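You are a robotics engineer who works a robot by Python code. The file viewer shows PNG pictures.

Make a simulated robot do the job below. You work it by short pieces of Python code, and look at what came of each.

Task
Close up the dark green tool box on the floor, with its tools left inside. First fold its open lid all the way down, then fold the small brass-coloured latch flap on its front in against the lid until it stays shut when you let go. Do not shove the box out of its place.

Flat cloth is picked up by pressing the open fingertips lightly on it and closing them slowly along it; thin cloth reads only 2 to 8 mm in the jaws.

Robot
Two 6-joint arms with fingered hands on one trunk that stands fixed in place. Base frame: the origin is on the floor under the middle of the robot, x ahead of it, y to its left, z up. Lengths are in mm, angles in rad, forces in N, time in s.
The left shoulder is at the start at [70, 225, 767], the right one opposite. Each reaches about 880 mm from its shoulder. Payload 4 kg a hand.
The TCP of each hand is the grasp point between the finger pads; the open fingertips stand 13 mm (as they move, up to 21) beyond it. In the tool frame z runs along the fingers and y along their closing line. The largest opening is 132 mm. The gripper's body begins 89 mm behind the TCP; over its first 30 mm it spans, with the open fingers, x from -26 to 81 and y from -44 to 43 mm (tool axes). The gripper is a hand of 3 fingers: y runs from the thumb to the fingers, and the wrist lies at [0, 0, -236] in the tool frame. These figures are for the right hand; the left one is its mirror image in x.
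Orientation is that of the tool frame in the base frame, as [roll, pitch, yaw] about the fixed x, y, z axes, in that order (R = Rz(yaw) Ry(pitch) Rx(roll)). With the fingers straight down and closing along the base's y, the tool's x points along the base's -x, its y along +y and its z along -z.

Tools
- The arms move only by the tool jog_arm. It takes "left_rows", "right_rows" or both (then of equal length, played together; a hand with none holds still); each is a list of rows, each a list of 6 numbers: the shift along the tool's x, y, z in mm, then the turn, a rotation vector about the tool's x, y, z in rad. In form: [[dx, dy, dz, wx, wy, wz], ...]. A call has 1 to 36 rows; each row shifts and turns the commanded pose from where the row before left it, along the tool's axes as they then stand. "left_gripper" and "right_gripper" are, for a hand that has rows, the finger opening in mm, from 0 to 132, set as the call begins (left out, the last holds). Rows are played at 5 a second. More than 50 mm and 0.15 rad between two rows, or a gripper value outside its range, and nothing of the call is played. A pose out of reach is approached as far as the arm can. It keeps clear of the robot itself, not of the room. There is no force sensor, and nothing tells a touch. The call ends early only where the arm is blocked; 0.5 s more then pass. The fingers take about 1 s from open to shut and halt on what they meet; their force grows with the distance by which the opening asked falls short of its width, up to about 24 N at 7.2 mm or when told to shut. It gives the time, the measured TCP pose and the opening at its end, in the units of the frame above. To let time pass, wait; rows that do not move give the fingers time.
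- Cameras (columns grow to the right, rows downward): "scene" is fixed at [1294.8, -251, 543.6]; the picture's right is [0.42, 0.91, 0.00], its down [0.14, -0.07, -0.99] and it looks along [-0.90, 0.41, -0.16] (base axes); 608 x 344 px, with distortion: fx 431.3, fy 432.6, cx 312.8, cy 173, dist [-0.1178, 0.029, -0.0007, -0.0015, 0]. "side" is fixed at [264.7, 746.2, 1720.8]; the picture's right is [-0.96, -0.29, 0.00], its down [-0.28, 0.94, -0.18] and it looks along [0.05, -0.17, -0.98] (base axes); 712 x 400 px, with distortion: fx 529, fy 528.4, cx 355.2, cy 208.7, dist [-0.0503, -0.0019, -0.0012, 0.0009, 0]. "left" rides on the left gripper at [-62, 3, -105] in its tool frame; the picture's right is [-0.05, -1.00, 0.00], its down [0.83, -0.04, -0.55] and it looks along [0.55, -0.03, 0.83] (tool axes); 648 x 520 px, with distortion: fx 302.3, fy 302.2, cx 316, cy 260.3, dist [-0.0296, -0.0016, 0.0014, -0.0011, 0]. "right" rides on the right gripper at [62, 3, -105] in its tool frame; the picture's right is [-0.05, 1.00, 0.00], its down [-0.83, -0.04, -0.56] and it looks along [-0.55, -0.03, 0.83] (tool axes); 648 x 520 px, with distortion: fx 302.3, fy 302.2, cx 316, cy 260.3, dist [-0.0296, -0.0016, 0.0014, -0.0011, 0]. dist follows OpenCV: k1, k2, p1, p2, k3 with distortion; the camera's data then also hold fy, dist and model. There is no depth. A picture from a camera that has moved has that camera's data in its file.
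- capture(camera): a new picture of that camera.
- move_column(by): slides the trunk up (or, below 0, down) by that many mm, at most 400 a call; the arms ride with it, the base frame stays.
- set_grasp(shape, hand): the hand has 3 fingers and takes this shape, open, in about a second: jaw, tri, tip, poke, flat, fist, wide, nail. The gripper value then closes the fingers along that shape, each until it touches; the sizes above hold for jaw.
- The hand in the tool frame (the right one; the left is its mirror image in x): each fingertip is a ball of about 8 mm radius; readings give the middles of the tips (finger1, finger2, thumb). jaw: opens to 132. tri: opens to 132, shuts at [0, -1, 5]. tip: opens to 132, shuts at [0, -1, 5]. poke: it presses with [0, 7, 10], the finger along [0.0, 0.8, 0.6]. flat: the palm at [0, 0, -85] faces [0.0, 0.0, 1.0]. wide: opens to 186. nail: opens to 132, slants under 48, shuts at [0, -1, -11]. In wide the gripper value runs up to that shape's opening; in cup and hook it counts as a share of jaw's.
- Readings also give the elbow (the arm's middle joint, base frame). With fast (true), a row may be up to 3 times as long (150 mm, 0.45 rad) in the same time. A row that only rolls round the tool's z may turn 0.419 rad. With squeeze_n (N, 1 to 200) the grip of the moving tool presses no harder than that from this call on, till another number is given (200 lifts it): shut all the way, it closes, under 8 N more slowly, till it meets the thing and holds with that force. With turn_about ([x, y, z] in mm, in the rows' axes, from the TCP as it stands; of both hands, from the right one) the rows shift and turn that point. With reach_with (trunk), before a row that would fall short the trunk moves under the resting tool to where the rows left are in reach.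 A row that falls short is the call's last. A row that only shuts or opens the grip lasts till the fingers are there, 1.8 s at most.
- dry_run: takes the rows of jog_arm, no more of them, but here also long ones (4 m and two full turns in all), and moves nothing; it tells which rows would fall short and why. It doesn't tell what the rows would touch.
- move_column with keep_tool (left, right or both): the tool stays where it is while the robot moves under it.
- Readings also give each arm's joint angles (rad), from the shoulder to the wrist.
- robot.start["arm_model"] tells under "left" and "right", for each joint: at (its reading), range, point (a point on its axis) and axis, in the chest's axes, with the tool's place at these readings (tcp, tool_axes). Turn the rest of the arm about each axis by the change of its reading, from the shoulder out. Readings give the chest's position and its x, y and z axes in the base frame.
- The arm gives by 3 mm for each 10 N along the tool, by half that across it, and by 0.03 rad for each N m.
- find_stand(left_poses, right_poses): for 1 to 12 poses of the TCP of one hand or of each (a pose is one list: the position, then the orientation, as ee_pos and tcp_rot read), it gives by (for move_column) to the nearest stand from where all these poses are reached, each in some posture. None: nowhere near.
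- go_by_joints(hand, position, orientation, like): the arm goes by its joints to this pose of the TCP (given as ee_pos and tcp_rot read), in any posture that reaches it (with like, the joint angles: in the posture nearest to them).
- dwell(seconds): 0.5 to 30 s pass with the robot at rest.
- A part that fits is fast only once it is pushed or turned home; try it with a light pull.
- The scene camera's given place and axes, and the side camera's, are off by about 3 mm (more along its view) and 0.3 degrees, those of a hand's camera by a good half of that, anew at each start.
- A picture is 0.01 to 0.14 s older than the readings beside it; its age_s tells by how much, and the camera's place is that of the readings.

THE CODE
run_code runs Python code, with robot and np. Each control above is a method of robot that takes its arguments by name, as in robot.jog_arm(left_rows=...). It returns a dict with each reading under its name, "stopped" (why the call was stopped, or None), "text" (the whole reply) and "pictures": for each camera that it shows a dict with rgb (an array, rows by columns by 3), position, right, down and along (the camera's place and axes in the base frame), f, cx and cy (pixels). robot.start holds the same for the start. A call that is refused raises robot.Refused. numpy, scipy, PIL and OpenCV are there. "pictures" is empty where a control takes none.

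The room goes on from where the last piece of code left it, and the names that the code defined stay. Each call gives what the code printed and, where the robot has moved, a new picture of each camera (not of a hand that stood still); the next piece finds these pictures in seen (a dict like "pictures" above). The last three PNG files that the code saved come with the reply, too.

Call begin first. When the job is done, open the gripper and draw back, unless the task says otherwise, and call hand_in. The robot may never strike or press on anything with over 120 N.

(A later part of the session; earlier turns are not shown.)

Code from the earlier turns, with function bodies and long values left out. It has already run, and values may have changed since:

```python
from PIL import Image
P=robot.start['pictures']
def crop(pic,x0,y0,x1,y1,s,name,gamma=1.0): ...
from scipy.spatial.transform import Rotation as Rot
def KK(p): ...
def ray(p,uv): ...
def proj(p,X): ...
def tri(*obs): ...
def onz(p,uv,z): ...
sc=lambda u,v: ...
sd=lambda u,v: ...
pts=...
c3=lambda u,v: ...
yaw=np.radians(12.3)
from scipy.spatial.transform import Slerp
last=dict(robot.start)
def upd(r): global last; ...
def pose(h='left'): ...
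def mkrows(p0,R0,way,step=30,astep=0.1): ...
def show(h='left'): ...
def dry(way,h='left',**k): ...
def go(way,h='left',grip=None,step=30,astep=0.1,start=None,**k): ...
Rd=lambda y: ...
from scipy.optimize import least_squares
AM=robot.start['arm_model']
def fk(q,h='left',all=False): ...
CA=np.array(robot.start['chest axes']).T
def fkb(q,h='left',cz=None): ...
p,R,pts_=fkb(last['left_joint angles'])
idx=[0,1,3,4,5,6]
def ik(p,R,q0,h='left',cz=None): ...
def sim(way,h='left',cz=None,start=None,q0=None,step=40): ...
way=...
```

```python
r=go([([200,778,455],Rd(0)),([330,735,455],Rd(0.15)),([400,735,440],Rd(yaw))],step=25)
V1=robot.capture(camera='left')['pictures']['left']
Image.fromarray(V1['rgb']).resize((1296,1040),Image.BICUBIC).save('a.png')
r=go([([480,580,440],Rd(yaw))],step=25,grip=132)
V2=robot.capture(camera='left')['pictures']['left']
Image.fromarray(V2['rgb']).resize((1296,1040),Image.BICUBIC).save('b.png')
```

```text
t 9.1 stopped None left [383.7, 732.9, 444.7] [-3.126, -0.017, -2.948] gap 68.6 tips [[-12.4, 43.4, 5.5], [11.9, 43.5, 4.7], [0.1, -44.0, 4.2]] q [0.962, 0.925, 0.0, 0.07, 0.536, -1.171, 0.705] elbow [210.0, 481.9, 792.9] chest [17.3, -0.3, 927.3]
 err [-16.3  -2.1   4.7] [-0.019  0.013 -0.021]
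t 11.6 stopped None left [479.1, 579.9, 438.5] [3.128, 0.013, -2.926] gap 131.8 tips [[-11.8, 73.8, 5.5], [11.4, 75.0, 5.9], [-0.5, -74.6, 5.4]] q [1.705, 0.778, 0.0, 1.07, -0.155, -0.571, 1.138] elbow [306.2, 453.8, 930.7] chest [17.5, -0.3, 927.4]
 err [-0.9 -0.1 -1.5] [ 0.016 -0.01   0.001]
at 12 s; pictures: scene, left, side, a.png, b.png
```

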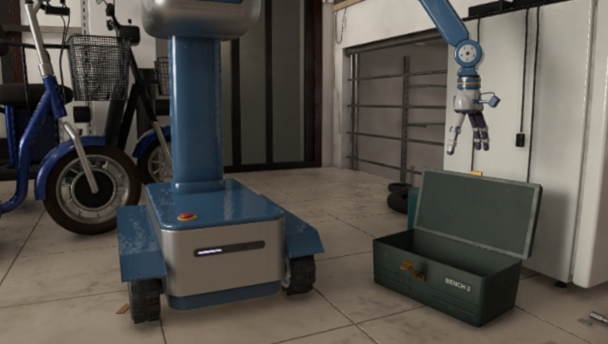

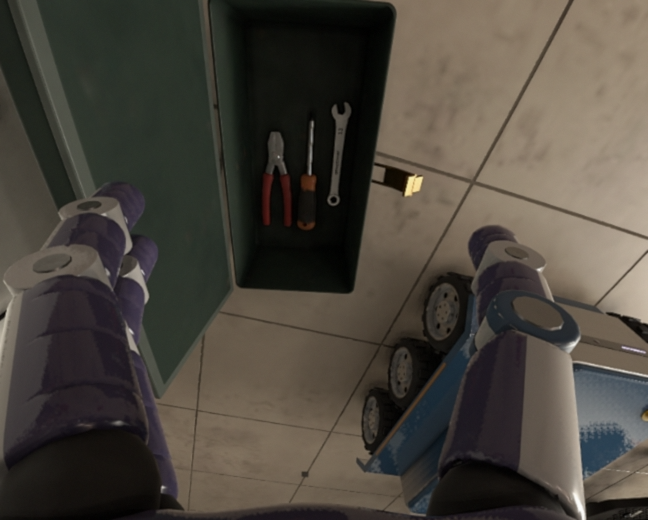

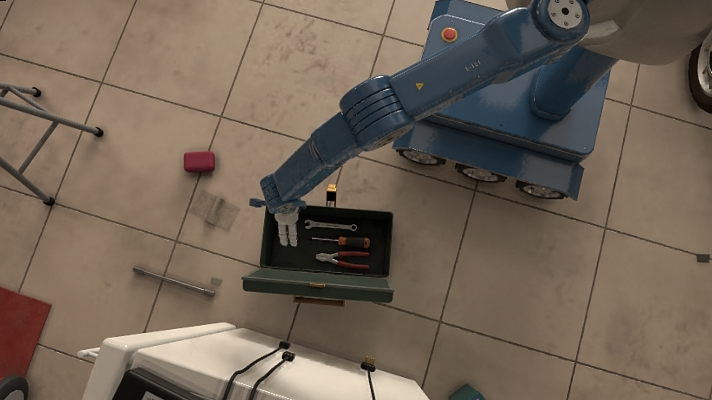

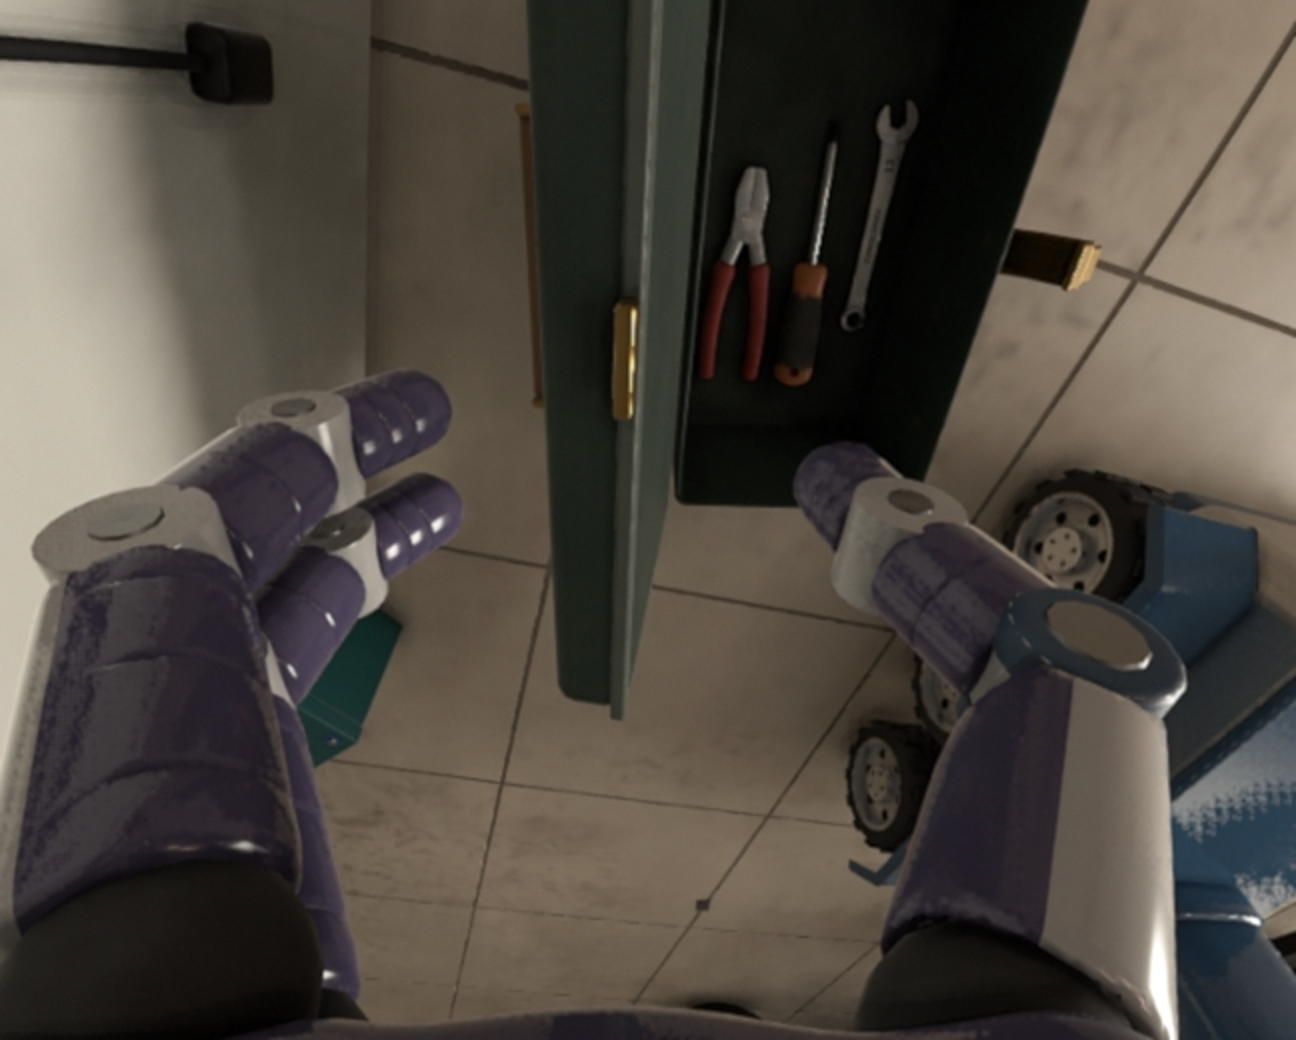

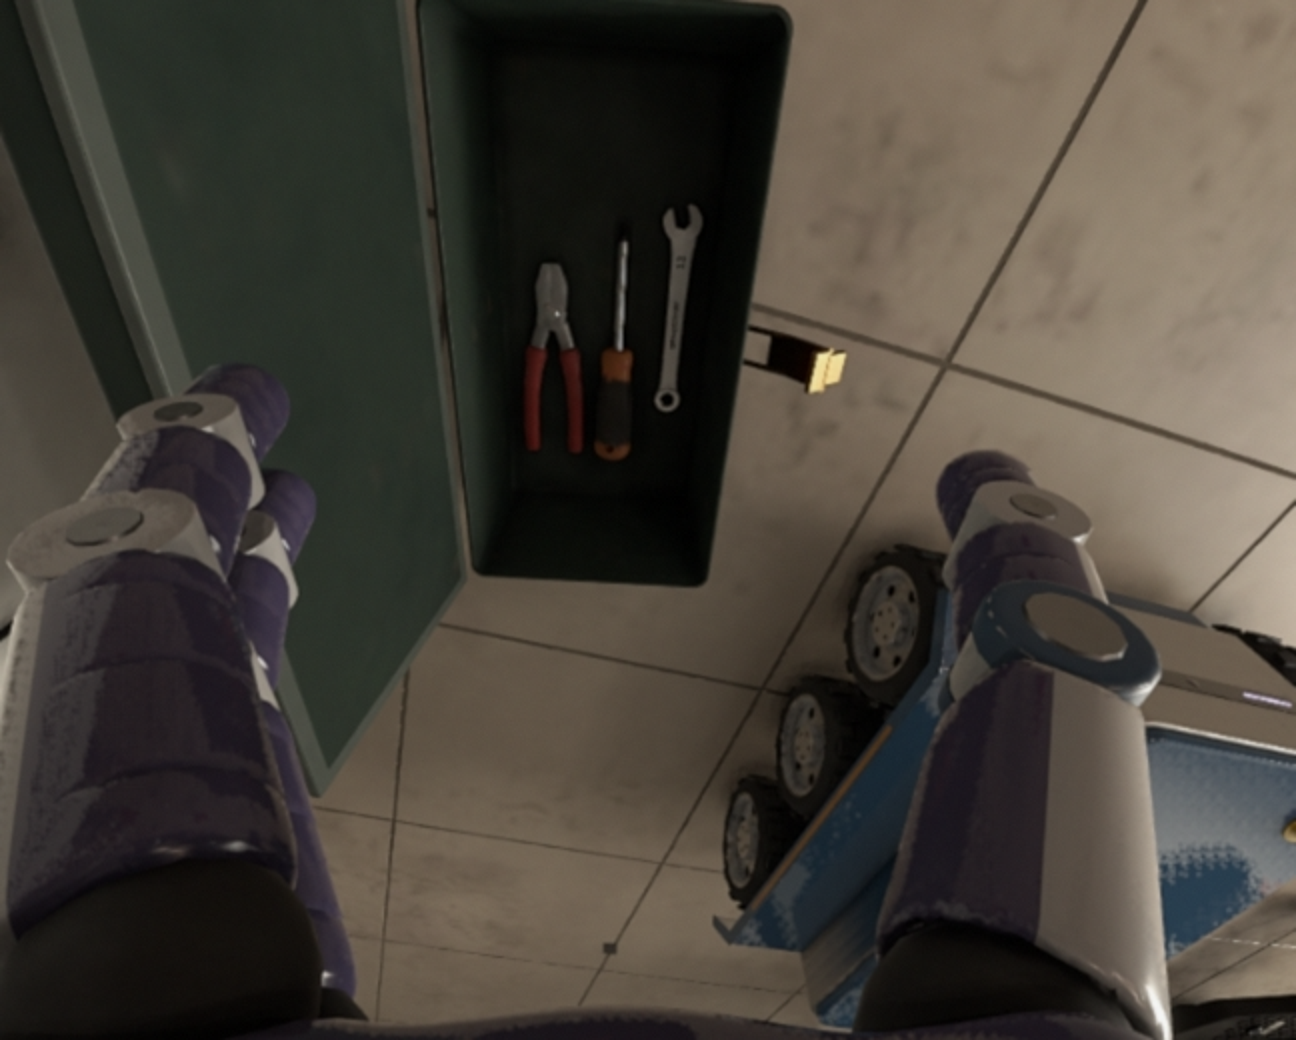

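```python
h2=lambda u,v:((u+.5)/2-.5,(v+.5)/2-.5)
U=np.array([np.cos(yaw),np.sin(yaw),0]);Vv=np.array([-np.sin(yaw),np.cos(yaw),0]);Z=np.array([0,0,1.])
obs={'B-':[(V1,h2(678,503)),(V2,h2(474,575))],'L-':[(V1,h2(620,718)),(V2,h2(318,795))],'F-':[(V2,h2(708,586))],'F+':[(V2,h2(792,8))],'latchtab':[(V1,h2(1099,254)),(V2,h2(843,366))],
'wrench':[(V1,h2(853,319)),(V2,h2(667,399))],'tile':[(V1,h2(1140,277)),(V2,h2(948,365))],'sq':[(V1,h2(702,905)),(V2,h2(610,948))],'keeper':[(V1,h2(626,360))]}
for k,o in obs.items():
    if len(o)>1: print(k,'hand',tri(*o))
    if k in pts:
        print(k,' +side',tri(*o,(P['side'],sd(*pts[k][1]))),' +scene',tri(*o,(P['scene'],sc(*pts[k][0]))))
way=[([540,440,400],Rd(yaw)),([560,440,260],Rd(yaw))]
for cz in (927,800,700):sim(way,cz=cz)
```

```text
B- hand (array([204.258, 645.503, 150.149]), [1.2, 1.2])
B-  +side (array([194.867, 643.933, 138.338]), [3.2, 2.9, 2.1])  +scene (array([187.512, 640.496, 133.677]), [6.9, 6.8, 10.8])
L- hand (array([185.447, 687.468, 345.613]), [1.0, 1.0])
L-  +side (array([180.132, 686.651, 342.384]), [1.6, 2.1, 2.0])  +scene (array([164.166, 685.251, 334.426]), [5.5, 7.1, 7.6])
F-  +side (array([234.62 , 450.429, 136.586]), [0.7, 0.7])  +scene (array([229.367, 446.029, 135.401]), [4.3, 4.3])
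F+  +side (array([649.446, 508.727, -36.557]), [0.7, 0.7])  +scene (array([607.546, 527.358, 141.173]), [10.9, 10.9])
latchtab hand (array([447.304, 425.508, 135.575]), [3.5, 3.5])
latchtab  +side (array([443.611, 418.426, 123.105]), [6.5, 2.1, 4.5])  +scene (array([442.154, 414.633, 125.208]), [9.2, 3.9, 11.1])
wrench hand (array([345.972, 516.623,  18.177]), [1.1, 1.1])
tile hand (array([443.832, 278.42 ,   7.663]), [1.5, 1.5])
sq hand (array([-791.521,  284.73 ,    4.982]), [2.4, 2.4])
keeper  +side (array([373.099, 729.494, 337.621]), [1.0, 1.0])  +scene (array([367.04 , 724.693, 343.517]), [9.7, 9.7])
[540. 440. 400.] maxerr 0.0 q [ 1.55  0.43  0.    1.    0.02 -0.55  1.34] elbow [366. 358. 890.] wrist [540. 440. 636.]
[560. 440. 260.] maxerr 36.4 q [ 0.93  0.32  0.    0.19  0.27 -0.72  1.33] elbow [301. 325. 720.] wrist [525. 424. 516.]
[540. 440. 400.] maxerr 0.0 q [ 1.97  0.53  0.    1.33 -0.35 -0.61  1.58] elbow [341. 388. 880.] wrist [540. 440. 636.]
[560. 440. 260.] maxerr 0.0 q [ 1.44  0.39  0.    0.8   0.08 -0.65  1.33] elbow [364. 347. 731.] wrist [560. 440. 496.]
[540. 440. 400.] maxerr 0.0 q [ 2.25  0.59  0.    1.45 -0.52 -0.78  1.69] elbow [302. 403. 845.] wrist [540. 440. 636.]
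[560. 440. 260.] maxerr 0.0 q [ 1.79  0.46  0.    1.15 -0.17 -0.63  1.47] elbow [361. 369. 735.] wrist [560. 440. 496.]
at 12 s; pictures: none, as the robot has not moved
```

```python
r=go([([530,430,440],Rd(yaw))],step=25)
r=upd(robot.move_column(by=-160));show()
robot.dwell(seconds=0.5)
V3=robot.capture(camera='left')['pictures']['left']
Image.fromarray(V3['rgb']).resize((1296,1040),Image.BICUBIC).save('a.png')
Rt=Rot.from_rotvec(Vv*0.45)*Rd(yaw)
print(Rt.apply([0,0,1]))
way=[([530,430,210],Rd(yaw))]
sim(way)
r=go(way,step=20)
robot.dwell(seconds=0.5)
V4=robot.capture(camera='left')['pictures']['left']
Image.fromarray(V4['rgb']).resize((1296,1040),Image.BICUBIC).save('b.png')
```

```text
t 13.6 stopped None left [529.7, 430.3, 439.0] [3.136, 0.008, -2.93] gap 131.8 tips [[-11.8, 73.8, 5.5], [11.4, 75.0, 5.9], [-0.5, -74.6, 5.4]] q [1.777, 0.485, 0.0, 1.3, -0.213, -0.435, 1.499] elbow [356.6, 374.5, 954.0] chest [17.4, -0.1, 927.4]
 err [-0.3  0.3 -1. ] [ 0.007 -0.007 -0.003]
t 16.1 stopped None left [529.2, 430.3, 279.6] [3.139, 0.008, -2.929] gap 131.8 tips [[-11.8, 73.8, 5.5], [11.4, 75.0, 5.9], [-0.5, -74.6, 5.4]] q [1.766, 0.482, 0.0, 1.279, -0.188, -0.447, 1.48] elbow [357.0, 375.2, 797.2] chest [15.5, -0.0, 768.1]
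[-0.425 -0.093 -0.9  ]
[530. 430. 210.] maxerr 0.0 q [ 1.46  0.4   0.    0.95  0.08 -0.53  1.32] elbow [363. 349. 706.] wrist [530. 430. 446.]
t 17.8 stopped None left [529.5, 429.4, 209.7] [-3.141, -0.005, -2.929] gap 131.8 tips [[-11.8, 73.8, 5.5], [11.4, 75.0, 5.9], [-0.5, -74.6, 5.4]] q [1.513, 0.412, 0.0, 1.026, 0.065, -0.48, 1.316] elbow [362.2, 352.4, 723.9] chest [15.5, -0.0, 768.1]
 err [-0.5 -0.6 -0.3] [-0.002  0.005 -0.002]
at 18 s; pictures: scene, right, left, side, a.png, b.png
```

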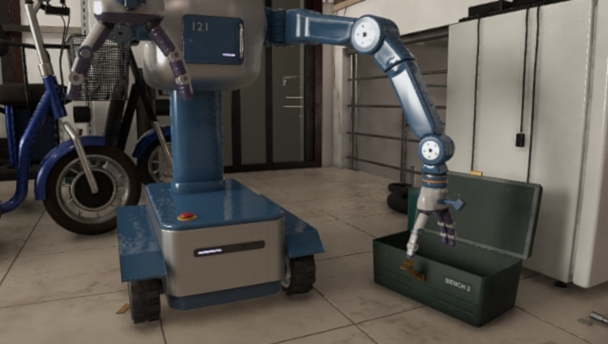

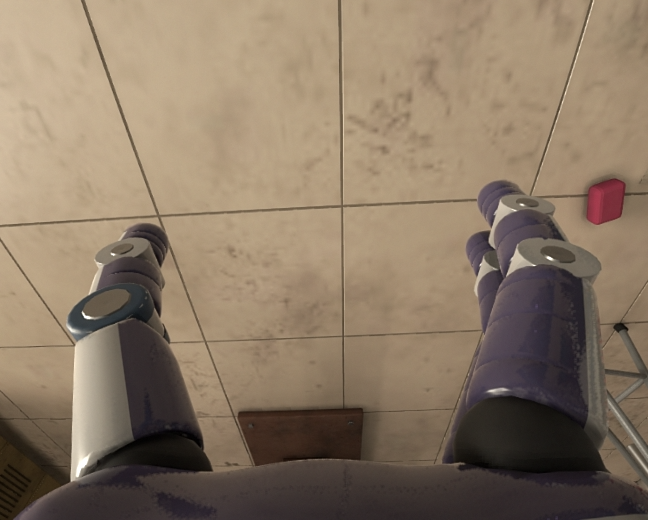

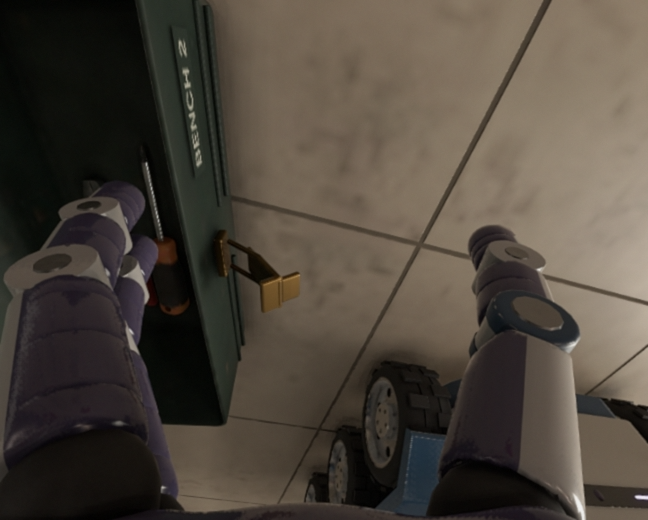

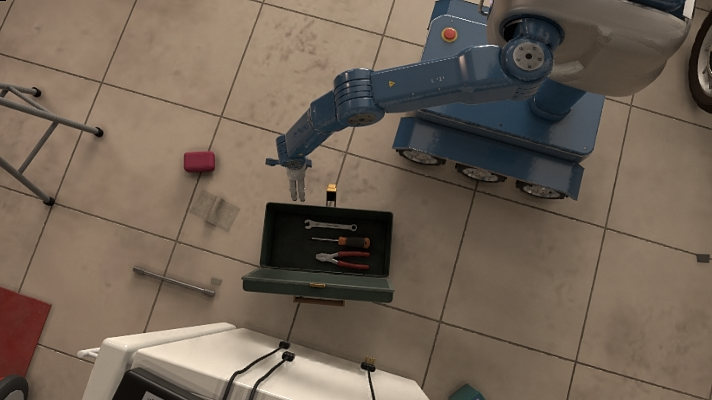

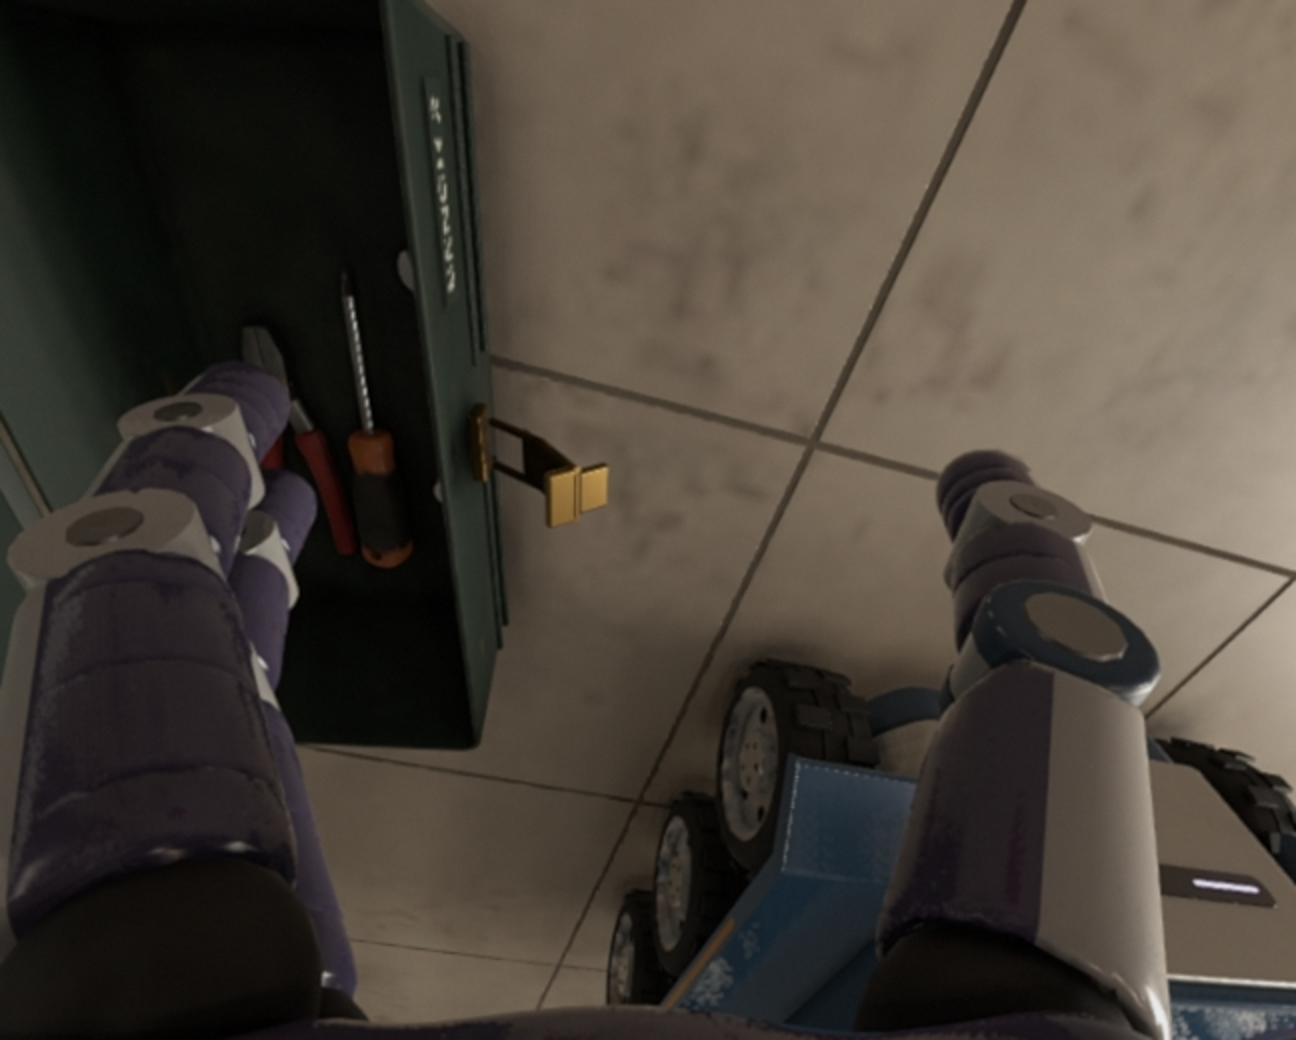

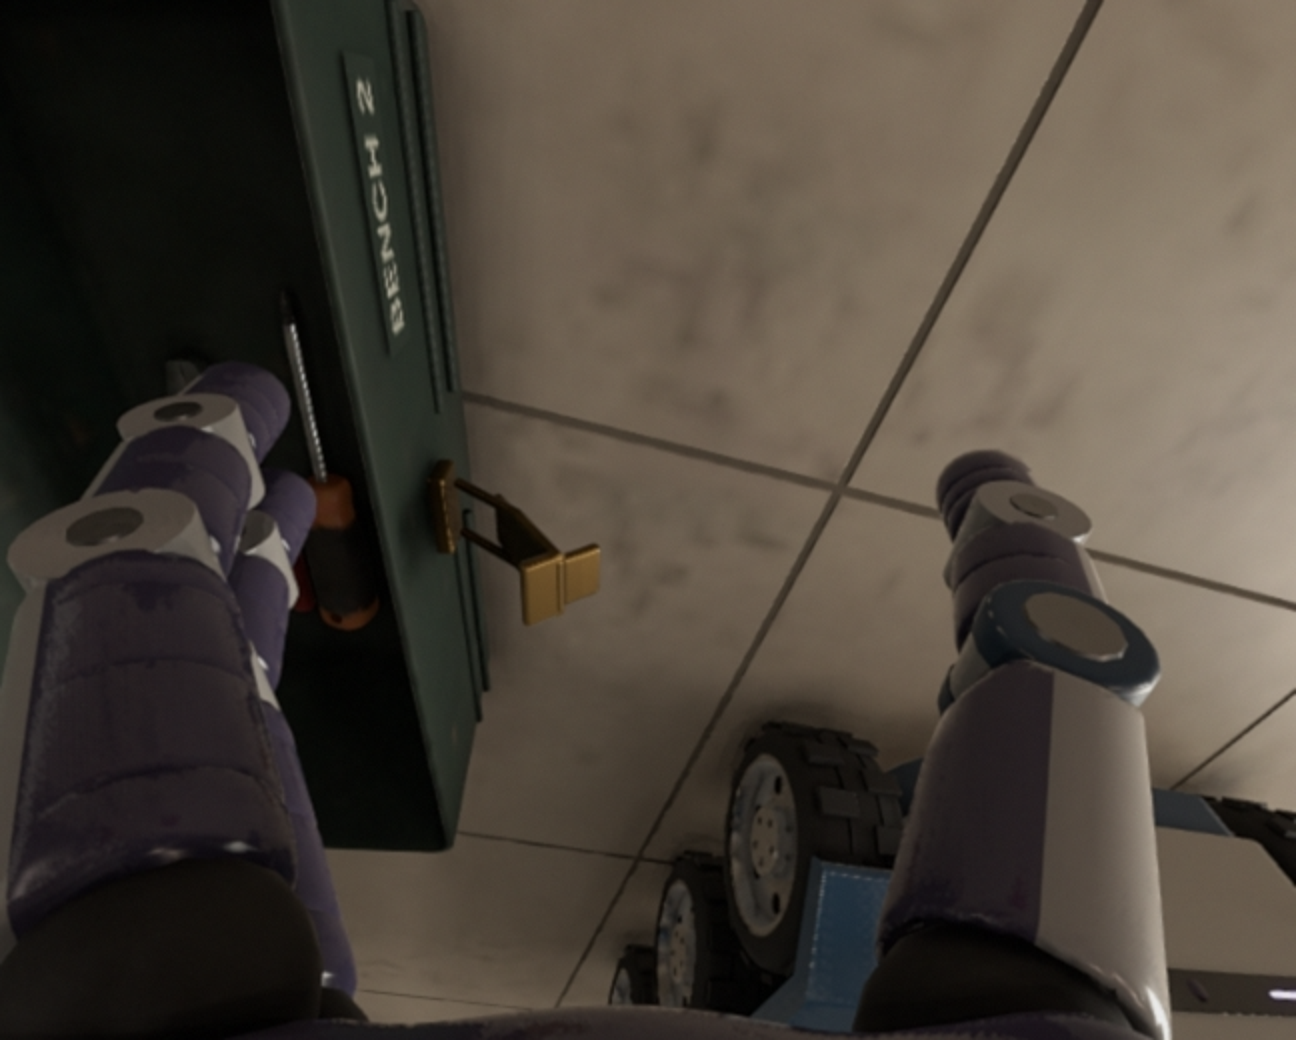

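```python
r=go([([470,370,215],Rd(yaw))],step=20)
robot.dwell(seconds=0.5)
V5=robot.capture(camera='left')['pictures']['left']
Image.fromarray(V5['rgb']).resize((1296,1040),Image.BICUBIC).save('a.png')
crop(V4,200,215,320,325,9,'b.png',0.6)
crop(V3,220,185,320,275,10,'c.png',0.6)
```

```text
t 19.7 stopped None left [470.2, 370.3, 215.1] [-3.141, -0.004, -2.928] gap 131.8 tips [[-11.8, 73.8, 5.5], [11.4, 75.0, 5.9], [-0.5, -74.6, 5.4]] q [1.655, 0.38, 0.0, 1.442, -0.129, -0.194, 1.531] elbow [368.1, 343.9, 764.8] chest [15.5, -0.0, 768.1]
 err [0.2 0.3 0.1] [-0.001  0.004 -0.001]
at 20 s; pictures: scene, left, side, a.png, b.png, c.png
```

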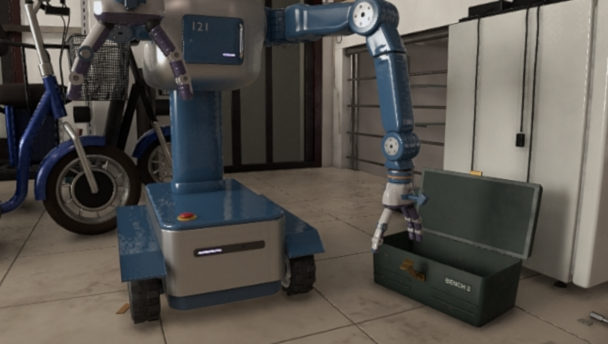

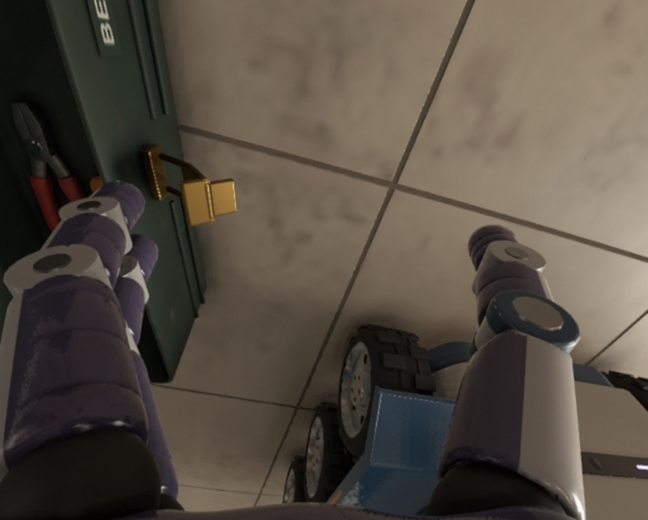

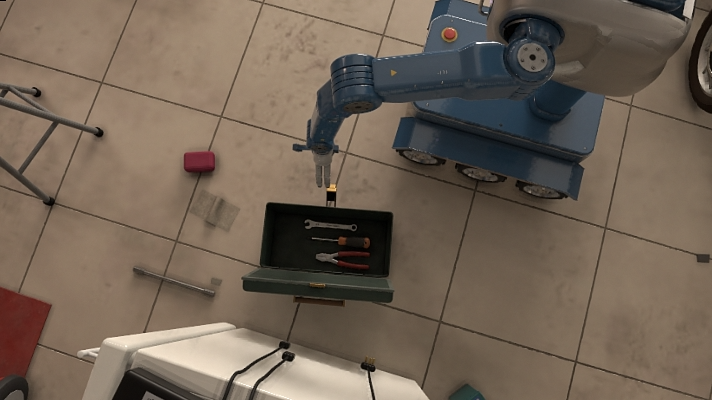

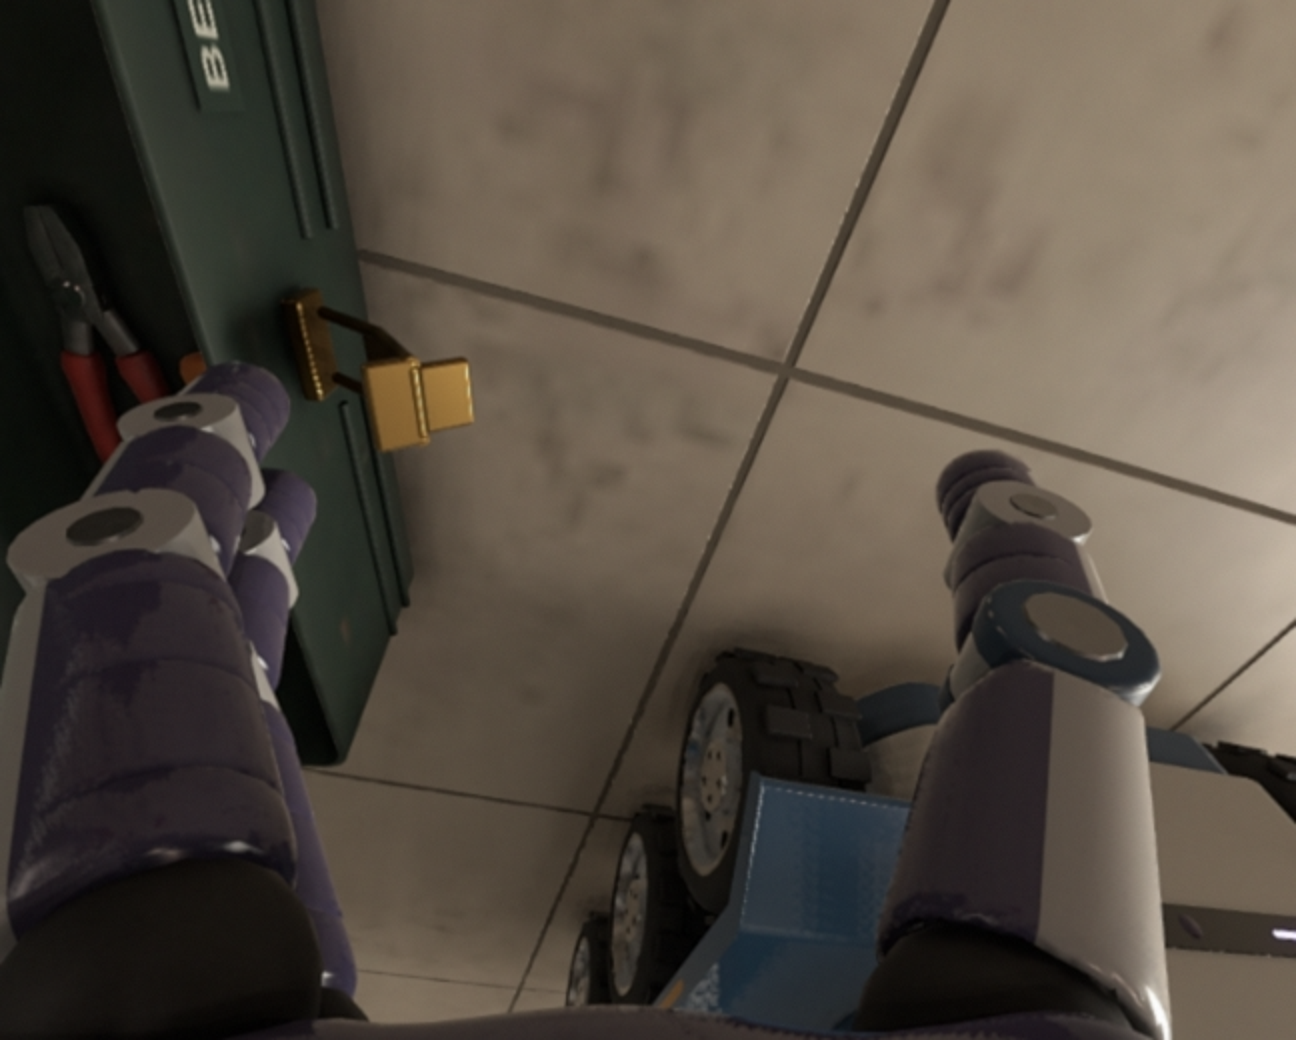

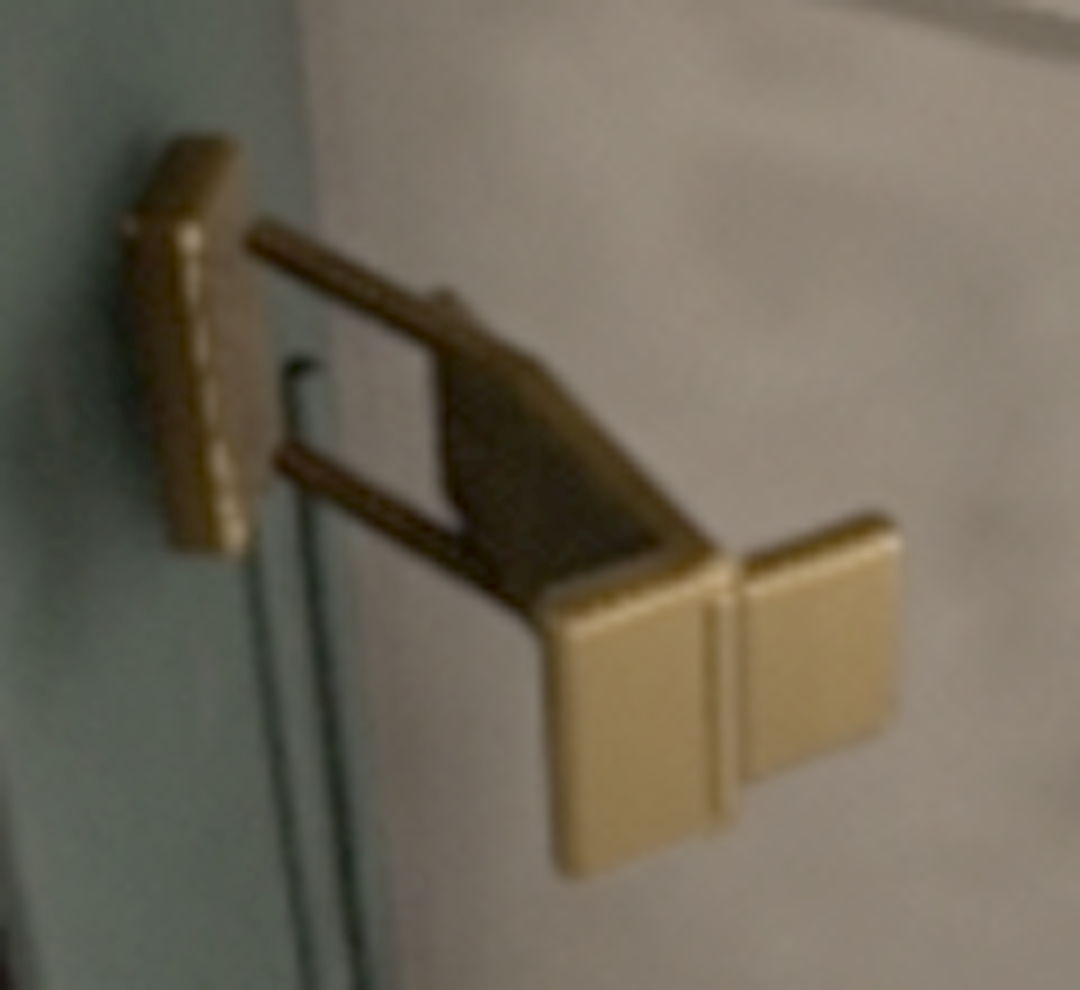

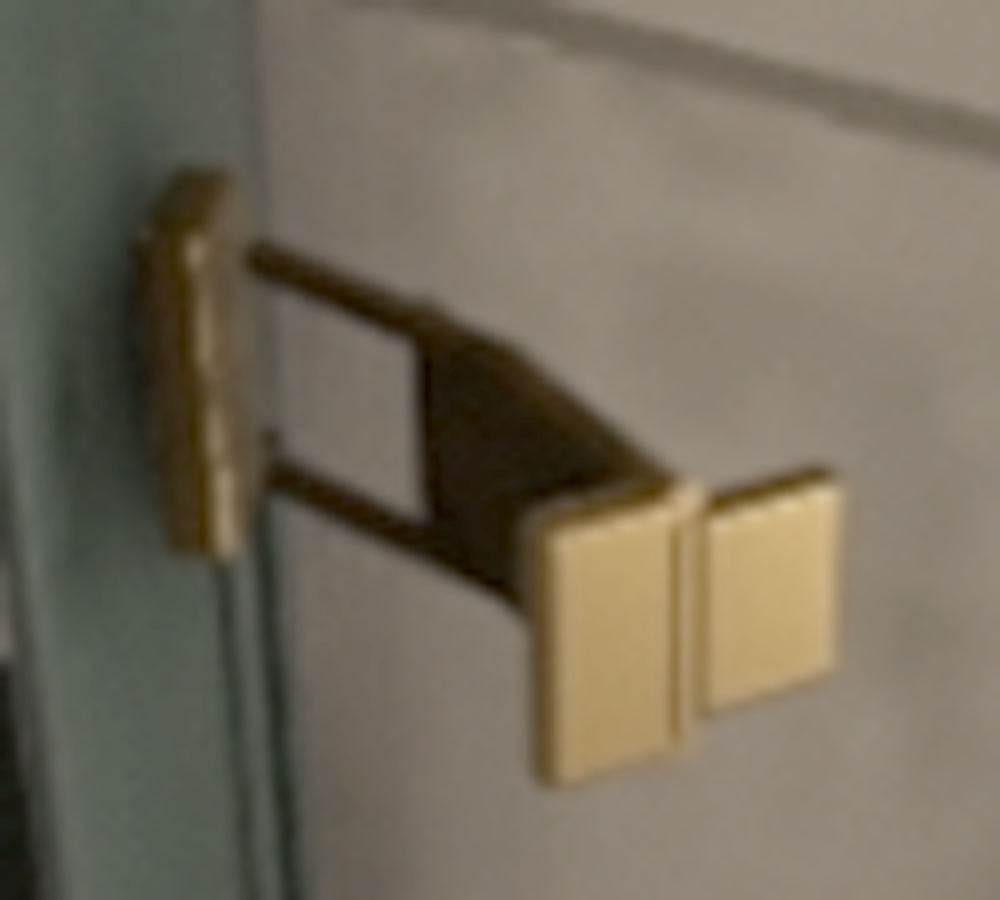

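```python
def cr(x0,y0,s): return lambda u,v:(x0+(u+.5)/s-.5,y0+(v+.5)/s-.5)
c4=cr(200,215,9);c3=cr(220,185,10)
cams={'V1':V1,'V2':V2,'V3':V3,'V4':V4,'V5':V5,'side':P['side'],'scene':P['scene']}
O={
'tile':{'V1':h2(1140,277),'V2':h2(948,365),'V3':h2(815,442),'V4':h2(839,489),'V5':h2(787,372),'side':(346.5,152.5)},
'tile2':{'V1':h2(892,631),'V2':h2(764,690),'V3':h2(638,803),'V4':h2(637,858),'V5':h2(594,817)},
'tile3':{'V1':h2(549,567),'V2':h2(412,622)},
'sq':{'V1':h2(702,905),'V2':h2(610,948),'side':(703,258)},
'wrench':{'V1':h2(853,319),'V2':h2(667,399),'side':sd(772,344)},
'F-':{'V2':h2(706,585),'V3':h2(478,747),'V4':h2(450,849),'V5':h2(342,764),'side':sd(1006,257),'scene':sc(68,452)},
'F+':{'V2':h2(788,10),'side':sd(254,199),'scene':sc(618,638)},
'B-':{'V1':h2(680,502),'V2':h2(476,574),'side':sd(980,640),'scene':sc(268,395)},
'B+':{'V2':h2(420,0),'side':sd(214,580),'scene':sc(810,545)},
'L-':{'V1':h2(621,718),'V2':h2(318,795),'side':sd(1015,720),'scene':sc(316,90)},
'L+':{'side':sd(102,650),'scene':sc(897,172)},
'Ltop-':{'V1':h2(562,694),'side':sd(1000,793)},
'keeper':{'V1':h2(626,360),'side':sd(555,690),'scene':sc(580,110)},
'handle+':{'V1':h2(520,106),'side':sd(414,790)},
'handle-':{'V1':h2(536,404),'side':sd(714,815)},
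'tab+':{'V3':c3(835,482),'V4':c4(895,535),'V5':h2(467,361)},
'tab-':{'V3':c3(835,668),'V4':c4(895,722),'V5':h2(473,423)},
'hook+':{'V3':c3(548,535),'V4':c4(562,625),'V5':h2(367,367)},
'hook-':{'V3':c3(555,785),'V4':c4(570,875),'V5':h2(383,451)},
'top+':{'V3':c3(690,490),'V4':c4(725,568),'V5':h2(416,361)},
'piv+':{'V3':c3(255,256),'V4':c4(255,235),'V5':h2(321,311)},
'piv-':{'V3':c3(272,474),'V4':c4(283,458),'V5':h2(336,378)},
'plate+':{'V3':c3(195,243),'V4':c4(190,235),'V5':h2(298,304)},
'plate-':{'V3':c3(225,555),'V4':c4(232,548),'V5':h2(321,398)},
'flapbot+':{'V3':c3(430,305),'V4':c4(442,295)},
}
names=list(O)
def adj(p,x):
    M=np.stack([p['right'],p['down'],p['along']],1)
    M2=M@Rot.from_rotvec(x[3:]).as_matrix()
    q=dict(p);q['position']=p['position']+M@x[:3];q['right'],q['down'],q['along']=M2.T
    return q
X0=np.array([tri(*[(cams[c],uv) for c,uv in O[n].items()])[0] for n in names])
def getc(x): return {k:adj(v,x[0:6] if k[0]=='V' else x[6:12] if k=='side' else x[12:18]) for k,v in cams.items()}
def res(x):
    C=getc(x);X=x[18:].reshape(-1,3);r=[]
    for n,Xn in zip(names,X):
        for c,uv in O[n].items(): r+=list((proj(C[c],Xn)[0]-uv)/0.8)
        if n.startswith('tile') or n=='sq': r.append(Xn[2]/0.5)
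    r+=list(x[0:3]/2)+list(x[3:6]/0.003)+list(x[6:9]/4)+list(x[9:12]/0.005)+list(x[12:15]/4)+list(x[15:18]/0.005)
    return np.array(r)
S=least_squares(res,np.r_[np.zeros(18),X0.ravel()],loss='soft_l1',x_scale='jac')
xc=S.x[:18];print(xc.reshape(3,6),np.sqrt(np.mean(S.fun**2)))
W=dict(zip(names,S.x[18:].reshape(-1,3)))
d=(W['F+']-W['F-'])+(W['B+']-W['B-'])+(W['L+']-W['L-']);yaw=np.arctan2(d[1],d[0]);print(np.degrees(yaw))
U=np.array([np.cos(yaw),np.sin(yaw),0]);Vv=np.array([-np.sin(yaw),np.cos(yaw),0])
O0=(W['F+']+W['F-'])/2;O0[2]=0;print(O0)
BM=np.stack([U,Vv,Z],1)
tob=lambda X:(np.array(X)-O0)@BM
frb=lambda *b:O0+BM@np.array(b,float).ravel()
for n in names:print(n,np.round(W[n],1),np.round(tob(W[n]),1))
HC=lambda p:adj(p,xc[:6]);SD=lambda p:adj(p,xc[6:12]);SC=lambda p:adj(p,xc[12:18])
```

```text
[[ 0.776  0.965  1.643  0.002 -0.008  0.001]
 [-1.894  0.548  1.191 -0.002 -0.002  0.006]
 [ 3.307 -0.279 -2.665  0.002  0.013  0.   ]] 0.8320437521334115
12.015925926032823
[425.803 497.672   0.   ]
tile [440.1 278.3   0. ] [ -31.7 -217.5    0. ]
tile2 [-12.3 282.2  -0. ] [-473.3 -119.5   -0. ]
tile3 [ -9.9 732.8   0. ] [-377.2  320.7    0. ]
sq [-796.8  293.     0. ] [-1238.4    54.3     0. ]
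wrench [343.8 519.6  16.8] [-75.6  38.5  16.8]
F- [239.8 457.8 141.4] [-190.2   -0.3  141.4]
F+ [611.8 537.5 142.4] [190.2   0.3 142.4]
B- [200.  646.9 144. ] [-189.8  193.   144. ]
B+ [567.3 724.5 142.4] [185.6 192.4 142.4]
L- [184.6 689.2 345.2] [-196.1  237.5  345.2]
L+ [569.5 771.2 344.3] [197.5 237.6 344.3]
Ltop- [180.8 720.9 331.1] [-193.2  269.3  331.1]
keeper [376.9 732.4 353. ] [  1.  239.7 353. ]
handle+ [435.4 793.8 231.9] [ 71.1 287.6 231.9]
handle- [298.8 765.4 232.5] [-68.5 288.3 232.5]
tab+ [453.2 423.3 129. ] [ 11.3 -78.4 129. ]
tab- [431.7 418.9 127.8] [-10.6 -78.3 127.8]
hook+ [451.1 448.3 146.9] [ 14.5 -53.5 146.9]
hook- [423.  443.2 145. ] [-14.1 -52.7 145. ]
top+ [452.8 436.9 137.7] [ 13.8 -65.1 137.7]
piv+ [442.9 485.8  90. ] [ 14.2 -15.2  90. ]
piv- [417.1 480.5  89.5] [-12.1 -15.   89.5]
plate+ [446.5 490.4  97.9] [ 18.7 -11.4  97.9]
plate- [411.2 482.8  97.9] [-17.4 -11.5  97.9]
flapbot+ [447.7 466.5 100.6] [ 14.9 -35.1 100.6]
at 20 s; pictures: none, as the robot has not moved
```

```python
HV,HZ=196.,143.
Rp=lambda phi:Rot.from_rotvec(U*np.radians(phi))*Rd(yaw)
def lidpt(th,a,n,u):
    t=np.radians(th);return frb(u,HV-a*np.cos(t)+n*np.sin(t),HZ+a*np.sin(t)+n*np.cos(t))
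u0=-55
app=[(frb(20,-130,330),Rp(0)),(frb(40,60,400),Rp(0)),(frb(0,200,400),Rp(0)),(lidpt(101.6,255,17,u0),Rp(-4)),(lidpt(101.6,178,17,u0),Rp(-4))]
arc=[(lidpt(th,178,17,u0),Rp(min(90-th,0.8*(90-th)+5))) for th in (90,80,70,60,50,40,30,20,10)]
for cz in (790,820):
    print(cz);sim(app+arc,cz=cz)
```

```text
790
[472. 375. 330.] maxerr 0.0 q [ 1.92  0.46  0.    1.63 -0.54 -0.3   1.86] elbow [352. 369. 862.] wrist [472. 375. 566.]
[452. 565. 400.] maxerr 0.0 q [ 2.14  0.96  0.    1.37 -0.75 -0.7   1.52] elbow [243. 489. 865.] wrist [452. 565. 636.]
[384. 693. 400.] maxerr 0.0 q [ 2.09  1.18  0.    1.05 -0.66 -0.86  1.12] elbow [193. 523. 826.] wrist [384. 693. 636.]
[317. 744. 389.] maxerr 0.0 q [ 1.94  1.27  0.    0.82 -0.39 -0.96  0.78] elbow [171. 533. 797.] wrist [314. 760. 625.]
[320. 729. 314.] maxerr 0.0 q [ 1.43  1.08  0.    0.67  0.21 -0.9   0.56] elbow [217. 510. 740.] wrist [317. 745. 550.]
[328. 695. 321.] maxerr 0.0 q [ 1.83  1.19  0.    1.05 -0.4  -0.66  0.92] elbow [195. 524. 792.] wrist [328. 695. 557.]
[334. 664. 321.] maxerr 0.0 q [ 2.03  1.24  0.    1.35 -1.22 -0.56  1.66] elbow [178. 530. 810.] wrist [343. 624. 554.]
[341. 634. 316.] maxerr 0.0 q [ 1.98  1.12  0.    1.52 -1.69 -0.58  2.27] elbow [213. 515. 820.] wrist [357. 555. 538.]
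[347. 605. 306.] maxerr 0.0 q [ 1.84  0.9   0.    1.6  -1.9  -0.63  2.72] elbow [273. 477. 815.] wrist [370. 493. 512.]
[352. 579. 290.] maxerr 0.0 q [ 1.7   0.67  0.    1.6  -1.91 -0.69  2.98] elbow [325. 426. 792.] wrist [382. 440. 479.]
[357. 555. 270.] maxerr 11.0 q [ 1.54  0.46  0.    1.47 -1.71 -0.76  3.  ] elbow [358. 369. 752.] wrist [404. 396. 438.]
[362. 535. 247.] maxerr 12.5 q [ 1.37  0.3   0.    1.3  -1.55 -0.87  3.  ] elbow [367. 321. 700.] wrist [414. 354. 387.]
[365. 520. 220.] maxerr 4.1 q [ 1.19  0.19  0.    1.09 -1.46 -1.    3.  ] elbow [354. 286. 645.] wrist [412. 319. 333.]
[367. 509. 191.] maxerr 0.0 q [ 0.93  0.12  0.    0.7  -1.35 -1.18  2.87] elbow [311. 263. 576.] wrist [413. 294. 275.]
820
[472. 375. 330.] maxerr 0.0 q [ 1.83  0.43  0.    1.55 -0.41 -0.27  1.76] elbow [362. 360. 865.] wrist [472. 375. 566.]
[452. 565. 400.] maxerr 0.0 q [ 2.01  0.91  0.    1.32 -0.61 -0.63  1.44] elbow [263. 479. 878.] wrist [452. 565. 636.]
[384. 693. 400.] maxerr 0.0 q [ 1.91  1.11  0.    0.98 -0.43 -0.79  1.01] elbow [217. 513. 840.] wrist [384. 693. 636.]
[317. 744. 389.] maxerr 0.0 q [ 1.67  1.18  0.    0.73 -0.06 -0.94  0.65] elbow [197. 523. 803.] wrist [314. 760. 625.]
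[320. 729. 314.] maxerr 0.0 q [ 1.16  1.    0.    0.48  0.49 -0.97  0.51] elbow [218. 496. 723.] wrist [317. 745. 550.]
[328. 695. 321.] maxerr 0.0 q [ 1.6   1.08  0.    0.95 -0.05 -0.63  0.73] elbow [222. 510. 795.] wrist [328. 695. 557.]
[334. 664. 321.] maxerr 0.0 q [ 1.81  1.11  0.    1.27 -0.9  -0.42  1.5 ] elbow [218. 513. 826.] wrist [343. 624. 554.]
[341. 634. 316.] maxerr 0.0 q [ 1.81  1.    0.    1.44 -1.59 -0.44  2.31] elbow [248. 496. 832.] wrist [357. 555. 538.]
[347. 605. 306.] maxerr 0.0 q [ 1.7   0.81  0.    1.51 -1.86 -0.53  2.78] elbow [295. 458. 820.] wrist [371. 493. 512.]
[352. 579. 290.] maxerr 0.9 q [ 1.58  0.61  0.    1.5  -1.86 -0.62  3.  ] elbow [336. 410. 793.] wrist [383. 440. 479.]
[357. 555. 270.] maxerr 9.1 q [ 1.43  0.42  0.    1.37 -1.67 -0.72  3.  ] elbow [358. 357. 751.] wrist [402. 395. 437.]
[362. 535. 247.] maxerr 7.0 q [ 1.27  0.28  0.    1.19 -1.53 -0.85  3.  ] elbow [358. 313. 700.] wrist [408. 353. 387.]
[365. 520. 220.] maxerr 0.0 q [ 1.08  0.17  0.    0.93 -1.41 -1.    2.96] elbow [336. 281. 643.] wrist [408. 318. 335.]
[367. 509. 191.] maxerr 3.4 q [ 0.65  0.11  0.    0.19 -1.23 -1.23  2.63] elbow [242. 260. 548.] wrist [411. 294. 279.]
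at 20 s; pictures: none, as the robot has not moved
```

```python
Rf=lambda phi:Rot.from_rotvec(U*np.radians(phi))*Rd(yaw-np.pi)
r=go([(frb(40,-110,330),Rp(0))],step=25,grip=70)
r=upd(robot.move_column(by=30));show()
app=[(frb(40,-110,360),Rd(yaw-np.pi/2)),(frb(40,-110,380),Rf(0)),(frb(40,60,410),Rf(0)),(frb(0,200,410),Rf(0)),(lidpt(101.6,262,17,u0),Rf(-4))]
arc=[(lidpt(th,178,17,u0),Rf(min(90-th,0.8*(90-th)+5))) for th in (90,80,70,60,50,40,30,20,10)]
sim(app+[(lidpt(101.6,178,17,u0),Rf(-4))]+arc)
dry(app+[(lidpt(101.6,178,17,u0),Rf(-4))]+arc,step=100)
```

```text
t 21.7 stopped None left [488.1, 399.1, 329.3] [3.141, 0.005, -2.929] gap 71.0 tips [[-11.5, 39.9, 5.6], [12.6, 39.9, 5.0], [0.1, -47.2, 3.2]] q [2.016, 0.552, 0.0, 1.637, -0.644, -0.365, 1.883] elbow [331.3, 396.5, 858.5] chest [15.5, -0.0, 768.0]
 err [ 0.273  0.691 -0.7  ] [ 0.002 -0.005  0.003]
t 22.7 stopped None left [487.4, 398.4, 358.8] [3.139, 0.003, -2.929] gap 69.9 tips [[-11.7, 43.2, 5.1], [13.2, 43.1, 5.5], [0.2, -45.3, 4.5]] q [2.028, 0.553, 0.0, 1.644, -0.654, -0.374, 1.894] elbow [331.4, 395.8, 890.3] chest [15.7, 0.1, 794.1]
[488. 398. 360.] maxerr 0.0 q [ 1.98  0.52  0.    1.58 -0.53 -0.4   0.22] elbow [340. 385. 878.] wrist [488. 398. 596.]
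[488. 398. 380.] maxerr 0.0 q [ 2.04  0.54  0.    1.62 -0.59 -0.43 -1.3 ] elbow [331. 391. 894.] wrist [488. 398. 616.]
[452. 565. 410.] maxerr 0.0 q [ 2.16  0.97  0.    1.38 -0.78 -0.72 -1.6 ] elbow [239. 491. 872.] wrist [452. 565. 646.]
[384. 693. 410.] maxerr 0.0 q [ 2.14  1.19  0.    1.06 -0.71 -0.87 -1.99] elbow [187. 525. 833.] wrist [384. 693. 646.]
[317. 746. 396.] maxerr 0.0 q [ 1.96  1.28  0.    0.82 -0.41 -0.97 -2.35] elbow [169. 534. 802.] wrist [313. 762. 632.]
[320. 729. 314.] maxerr 0.0 q [ 1.4   1.07  0.    0.66  0.25 -0.9  -2.59] elbow [218. 508. 739.] wrist [317. 745. 550.]
[328. 695. 321.] maxerr 0.0 q [ 1.8   1.17  0.    1.04 -0.35 -0.65 -2.24] elbow [199. 523. 793.] wrist [328. 694. 557.]
[334. 664. 321.] maxerr 0.0 q [ 2.    1.22  0.    1.34 -1.18 -0.54 -1.5 ] elbow [184. 528. 814.] wrist [343. 624. 554.]
[341. 634. 316.] maxerr 0.0 q [ 1.96  1.1   0.    1.51 -1.68 -0.56 -0.86] elbow [218. 512. 822.] wrist [357. 555. 538.]
[347. 605. 306.] maxerr 0.0 q [ 1.82  0.89  0.    1.59 -1.89 -0.61 -0.41] elbow [276. 475. 816.] wrist [370. 493. 512.]
[352. 579. 290.] maxerr 0.0 q [ 1.68  0.66  0.    1.58 -1.9  -0.68 -0.15] elbow [327. 424. 793.] wrist [382. 440. 479.]
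[357. 555. 270.] maxerr 0.0 q [ 1.53  0.46  0.    1.5  -1.8  -0.76 -0.04] elbow [358. 369. 754.] wrist [392. 392. 438.]
[362. 535. 247.] maxerr 0.0 q [ 1.37  0.3   0.    1.35 -1.63 -0.86 -0.04] elbow [367. 321. 705.] wrist [401. 351. 389.]
[365. 520. 220.] maxerr 0.0 q [ 1.18  0.19  0.    1.1  -1.47 -1.   -0.11] elbow [353. 286. 647.] wrist [408. 318. 334.]
[367. 509. 191.] maxerr 0.0 q [ 0.91  0.12  0.    0.65 -1.34 -1.18 -0.29] elbow [305. 262. 574.] wrist [413. 294. 275.]
every row is in reach
left fingertips at the last pose, as now bent (base frame): [[358.0, 496.0, 149.0], [382.0, 501.0, 149.0], [363.0, 529.0, 232.0]]
at 23 s; pictures: scene, right, left, side
```

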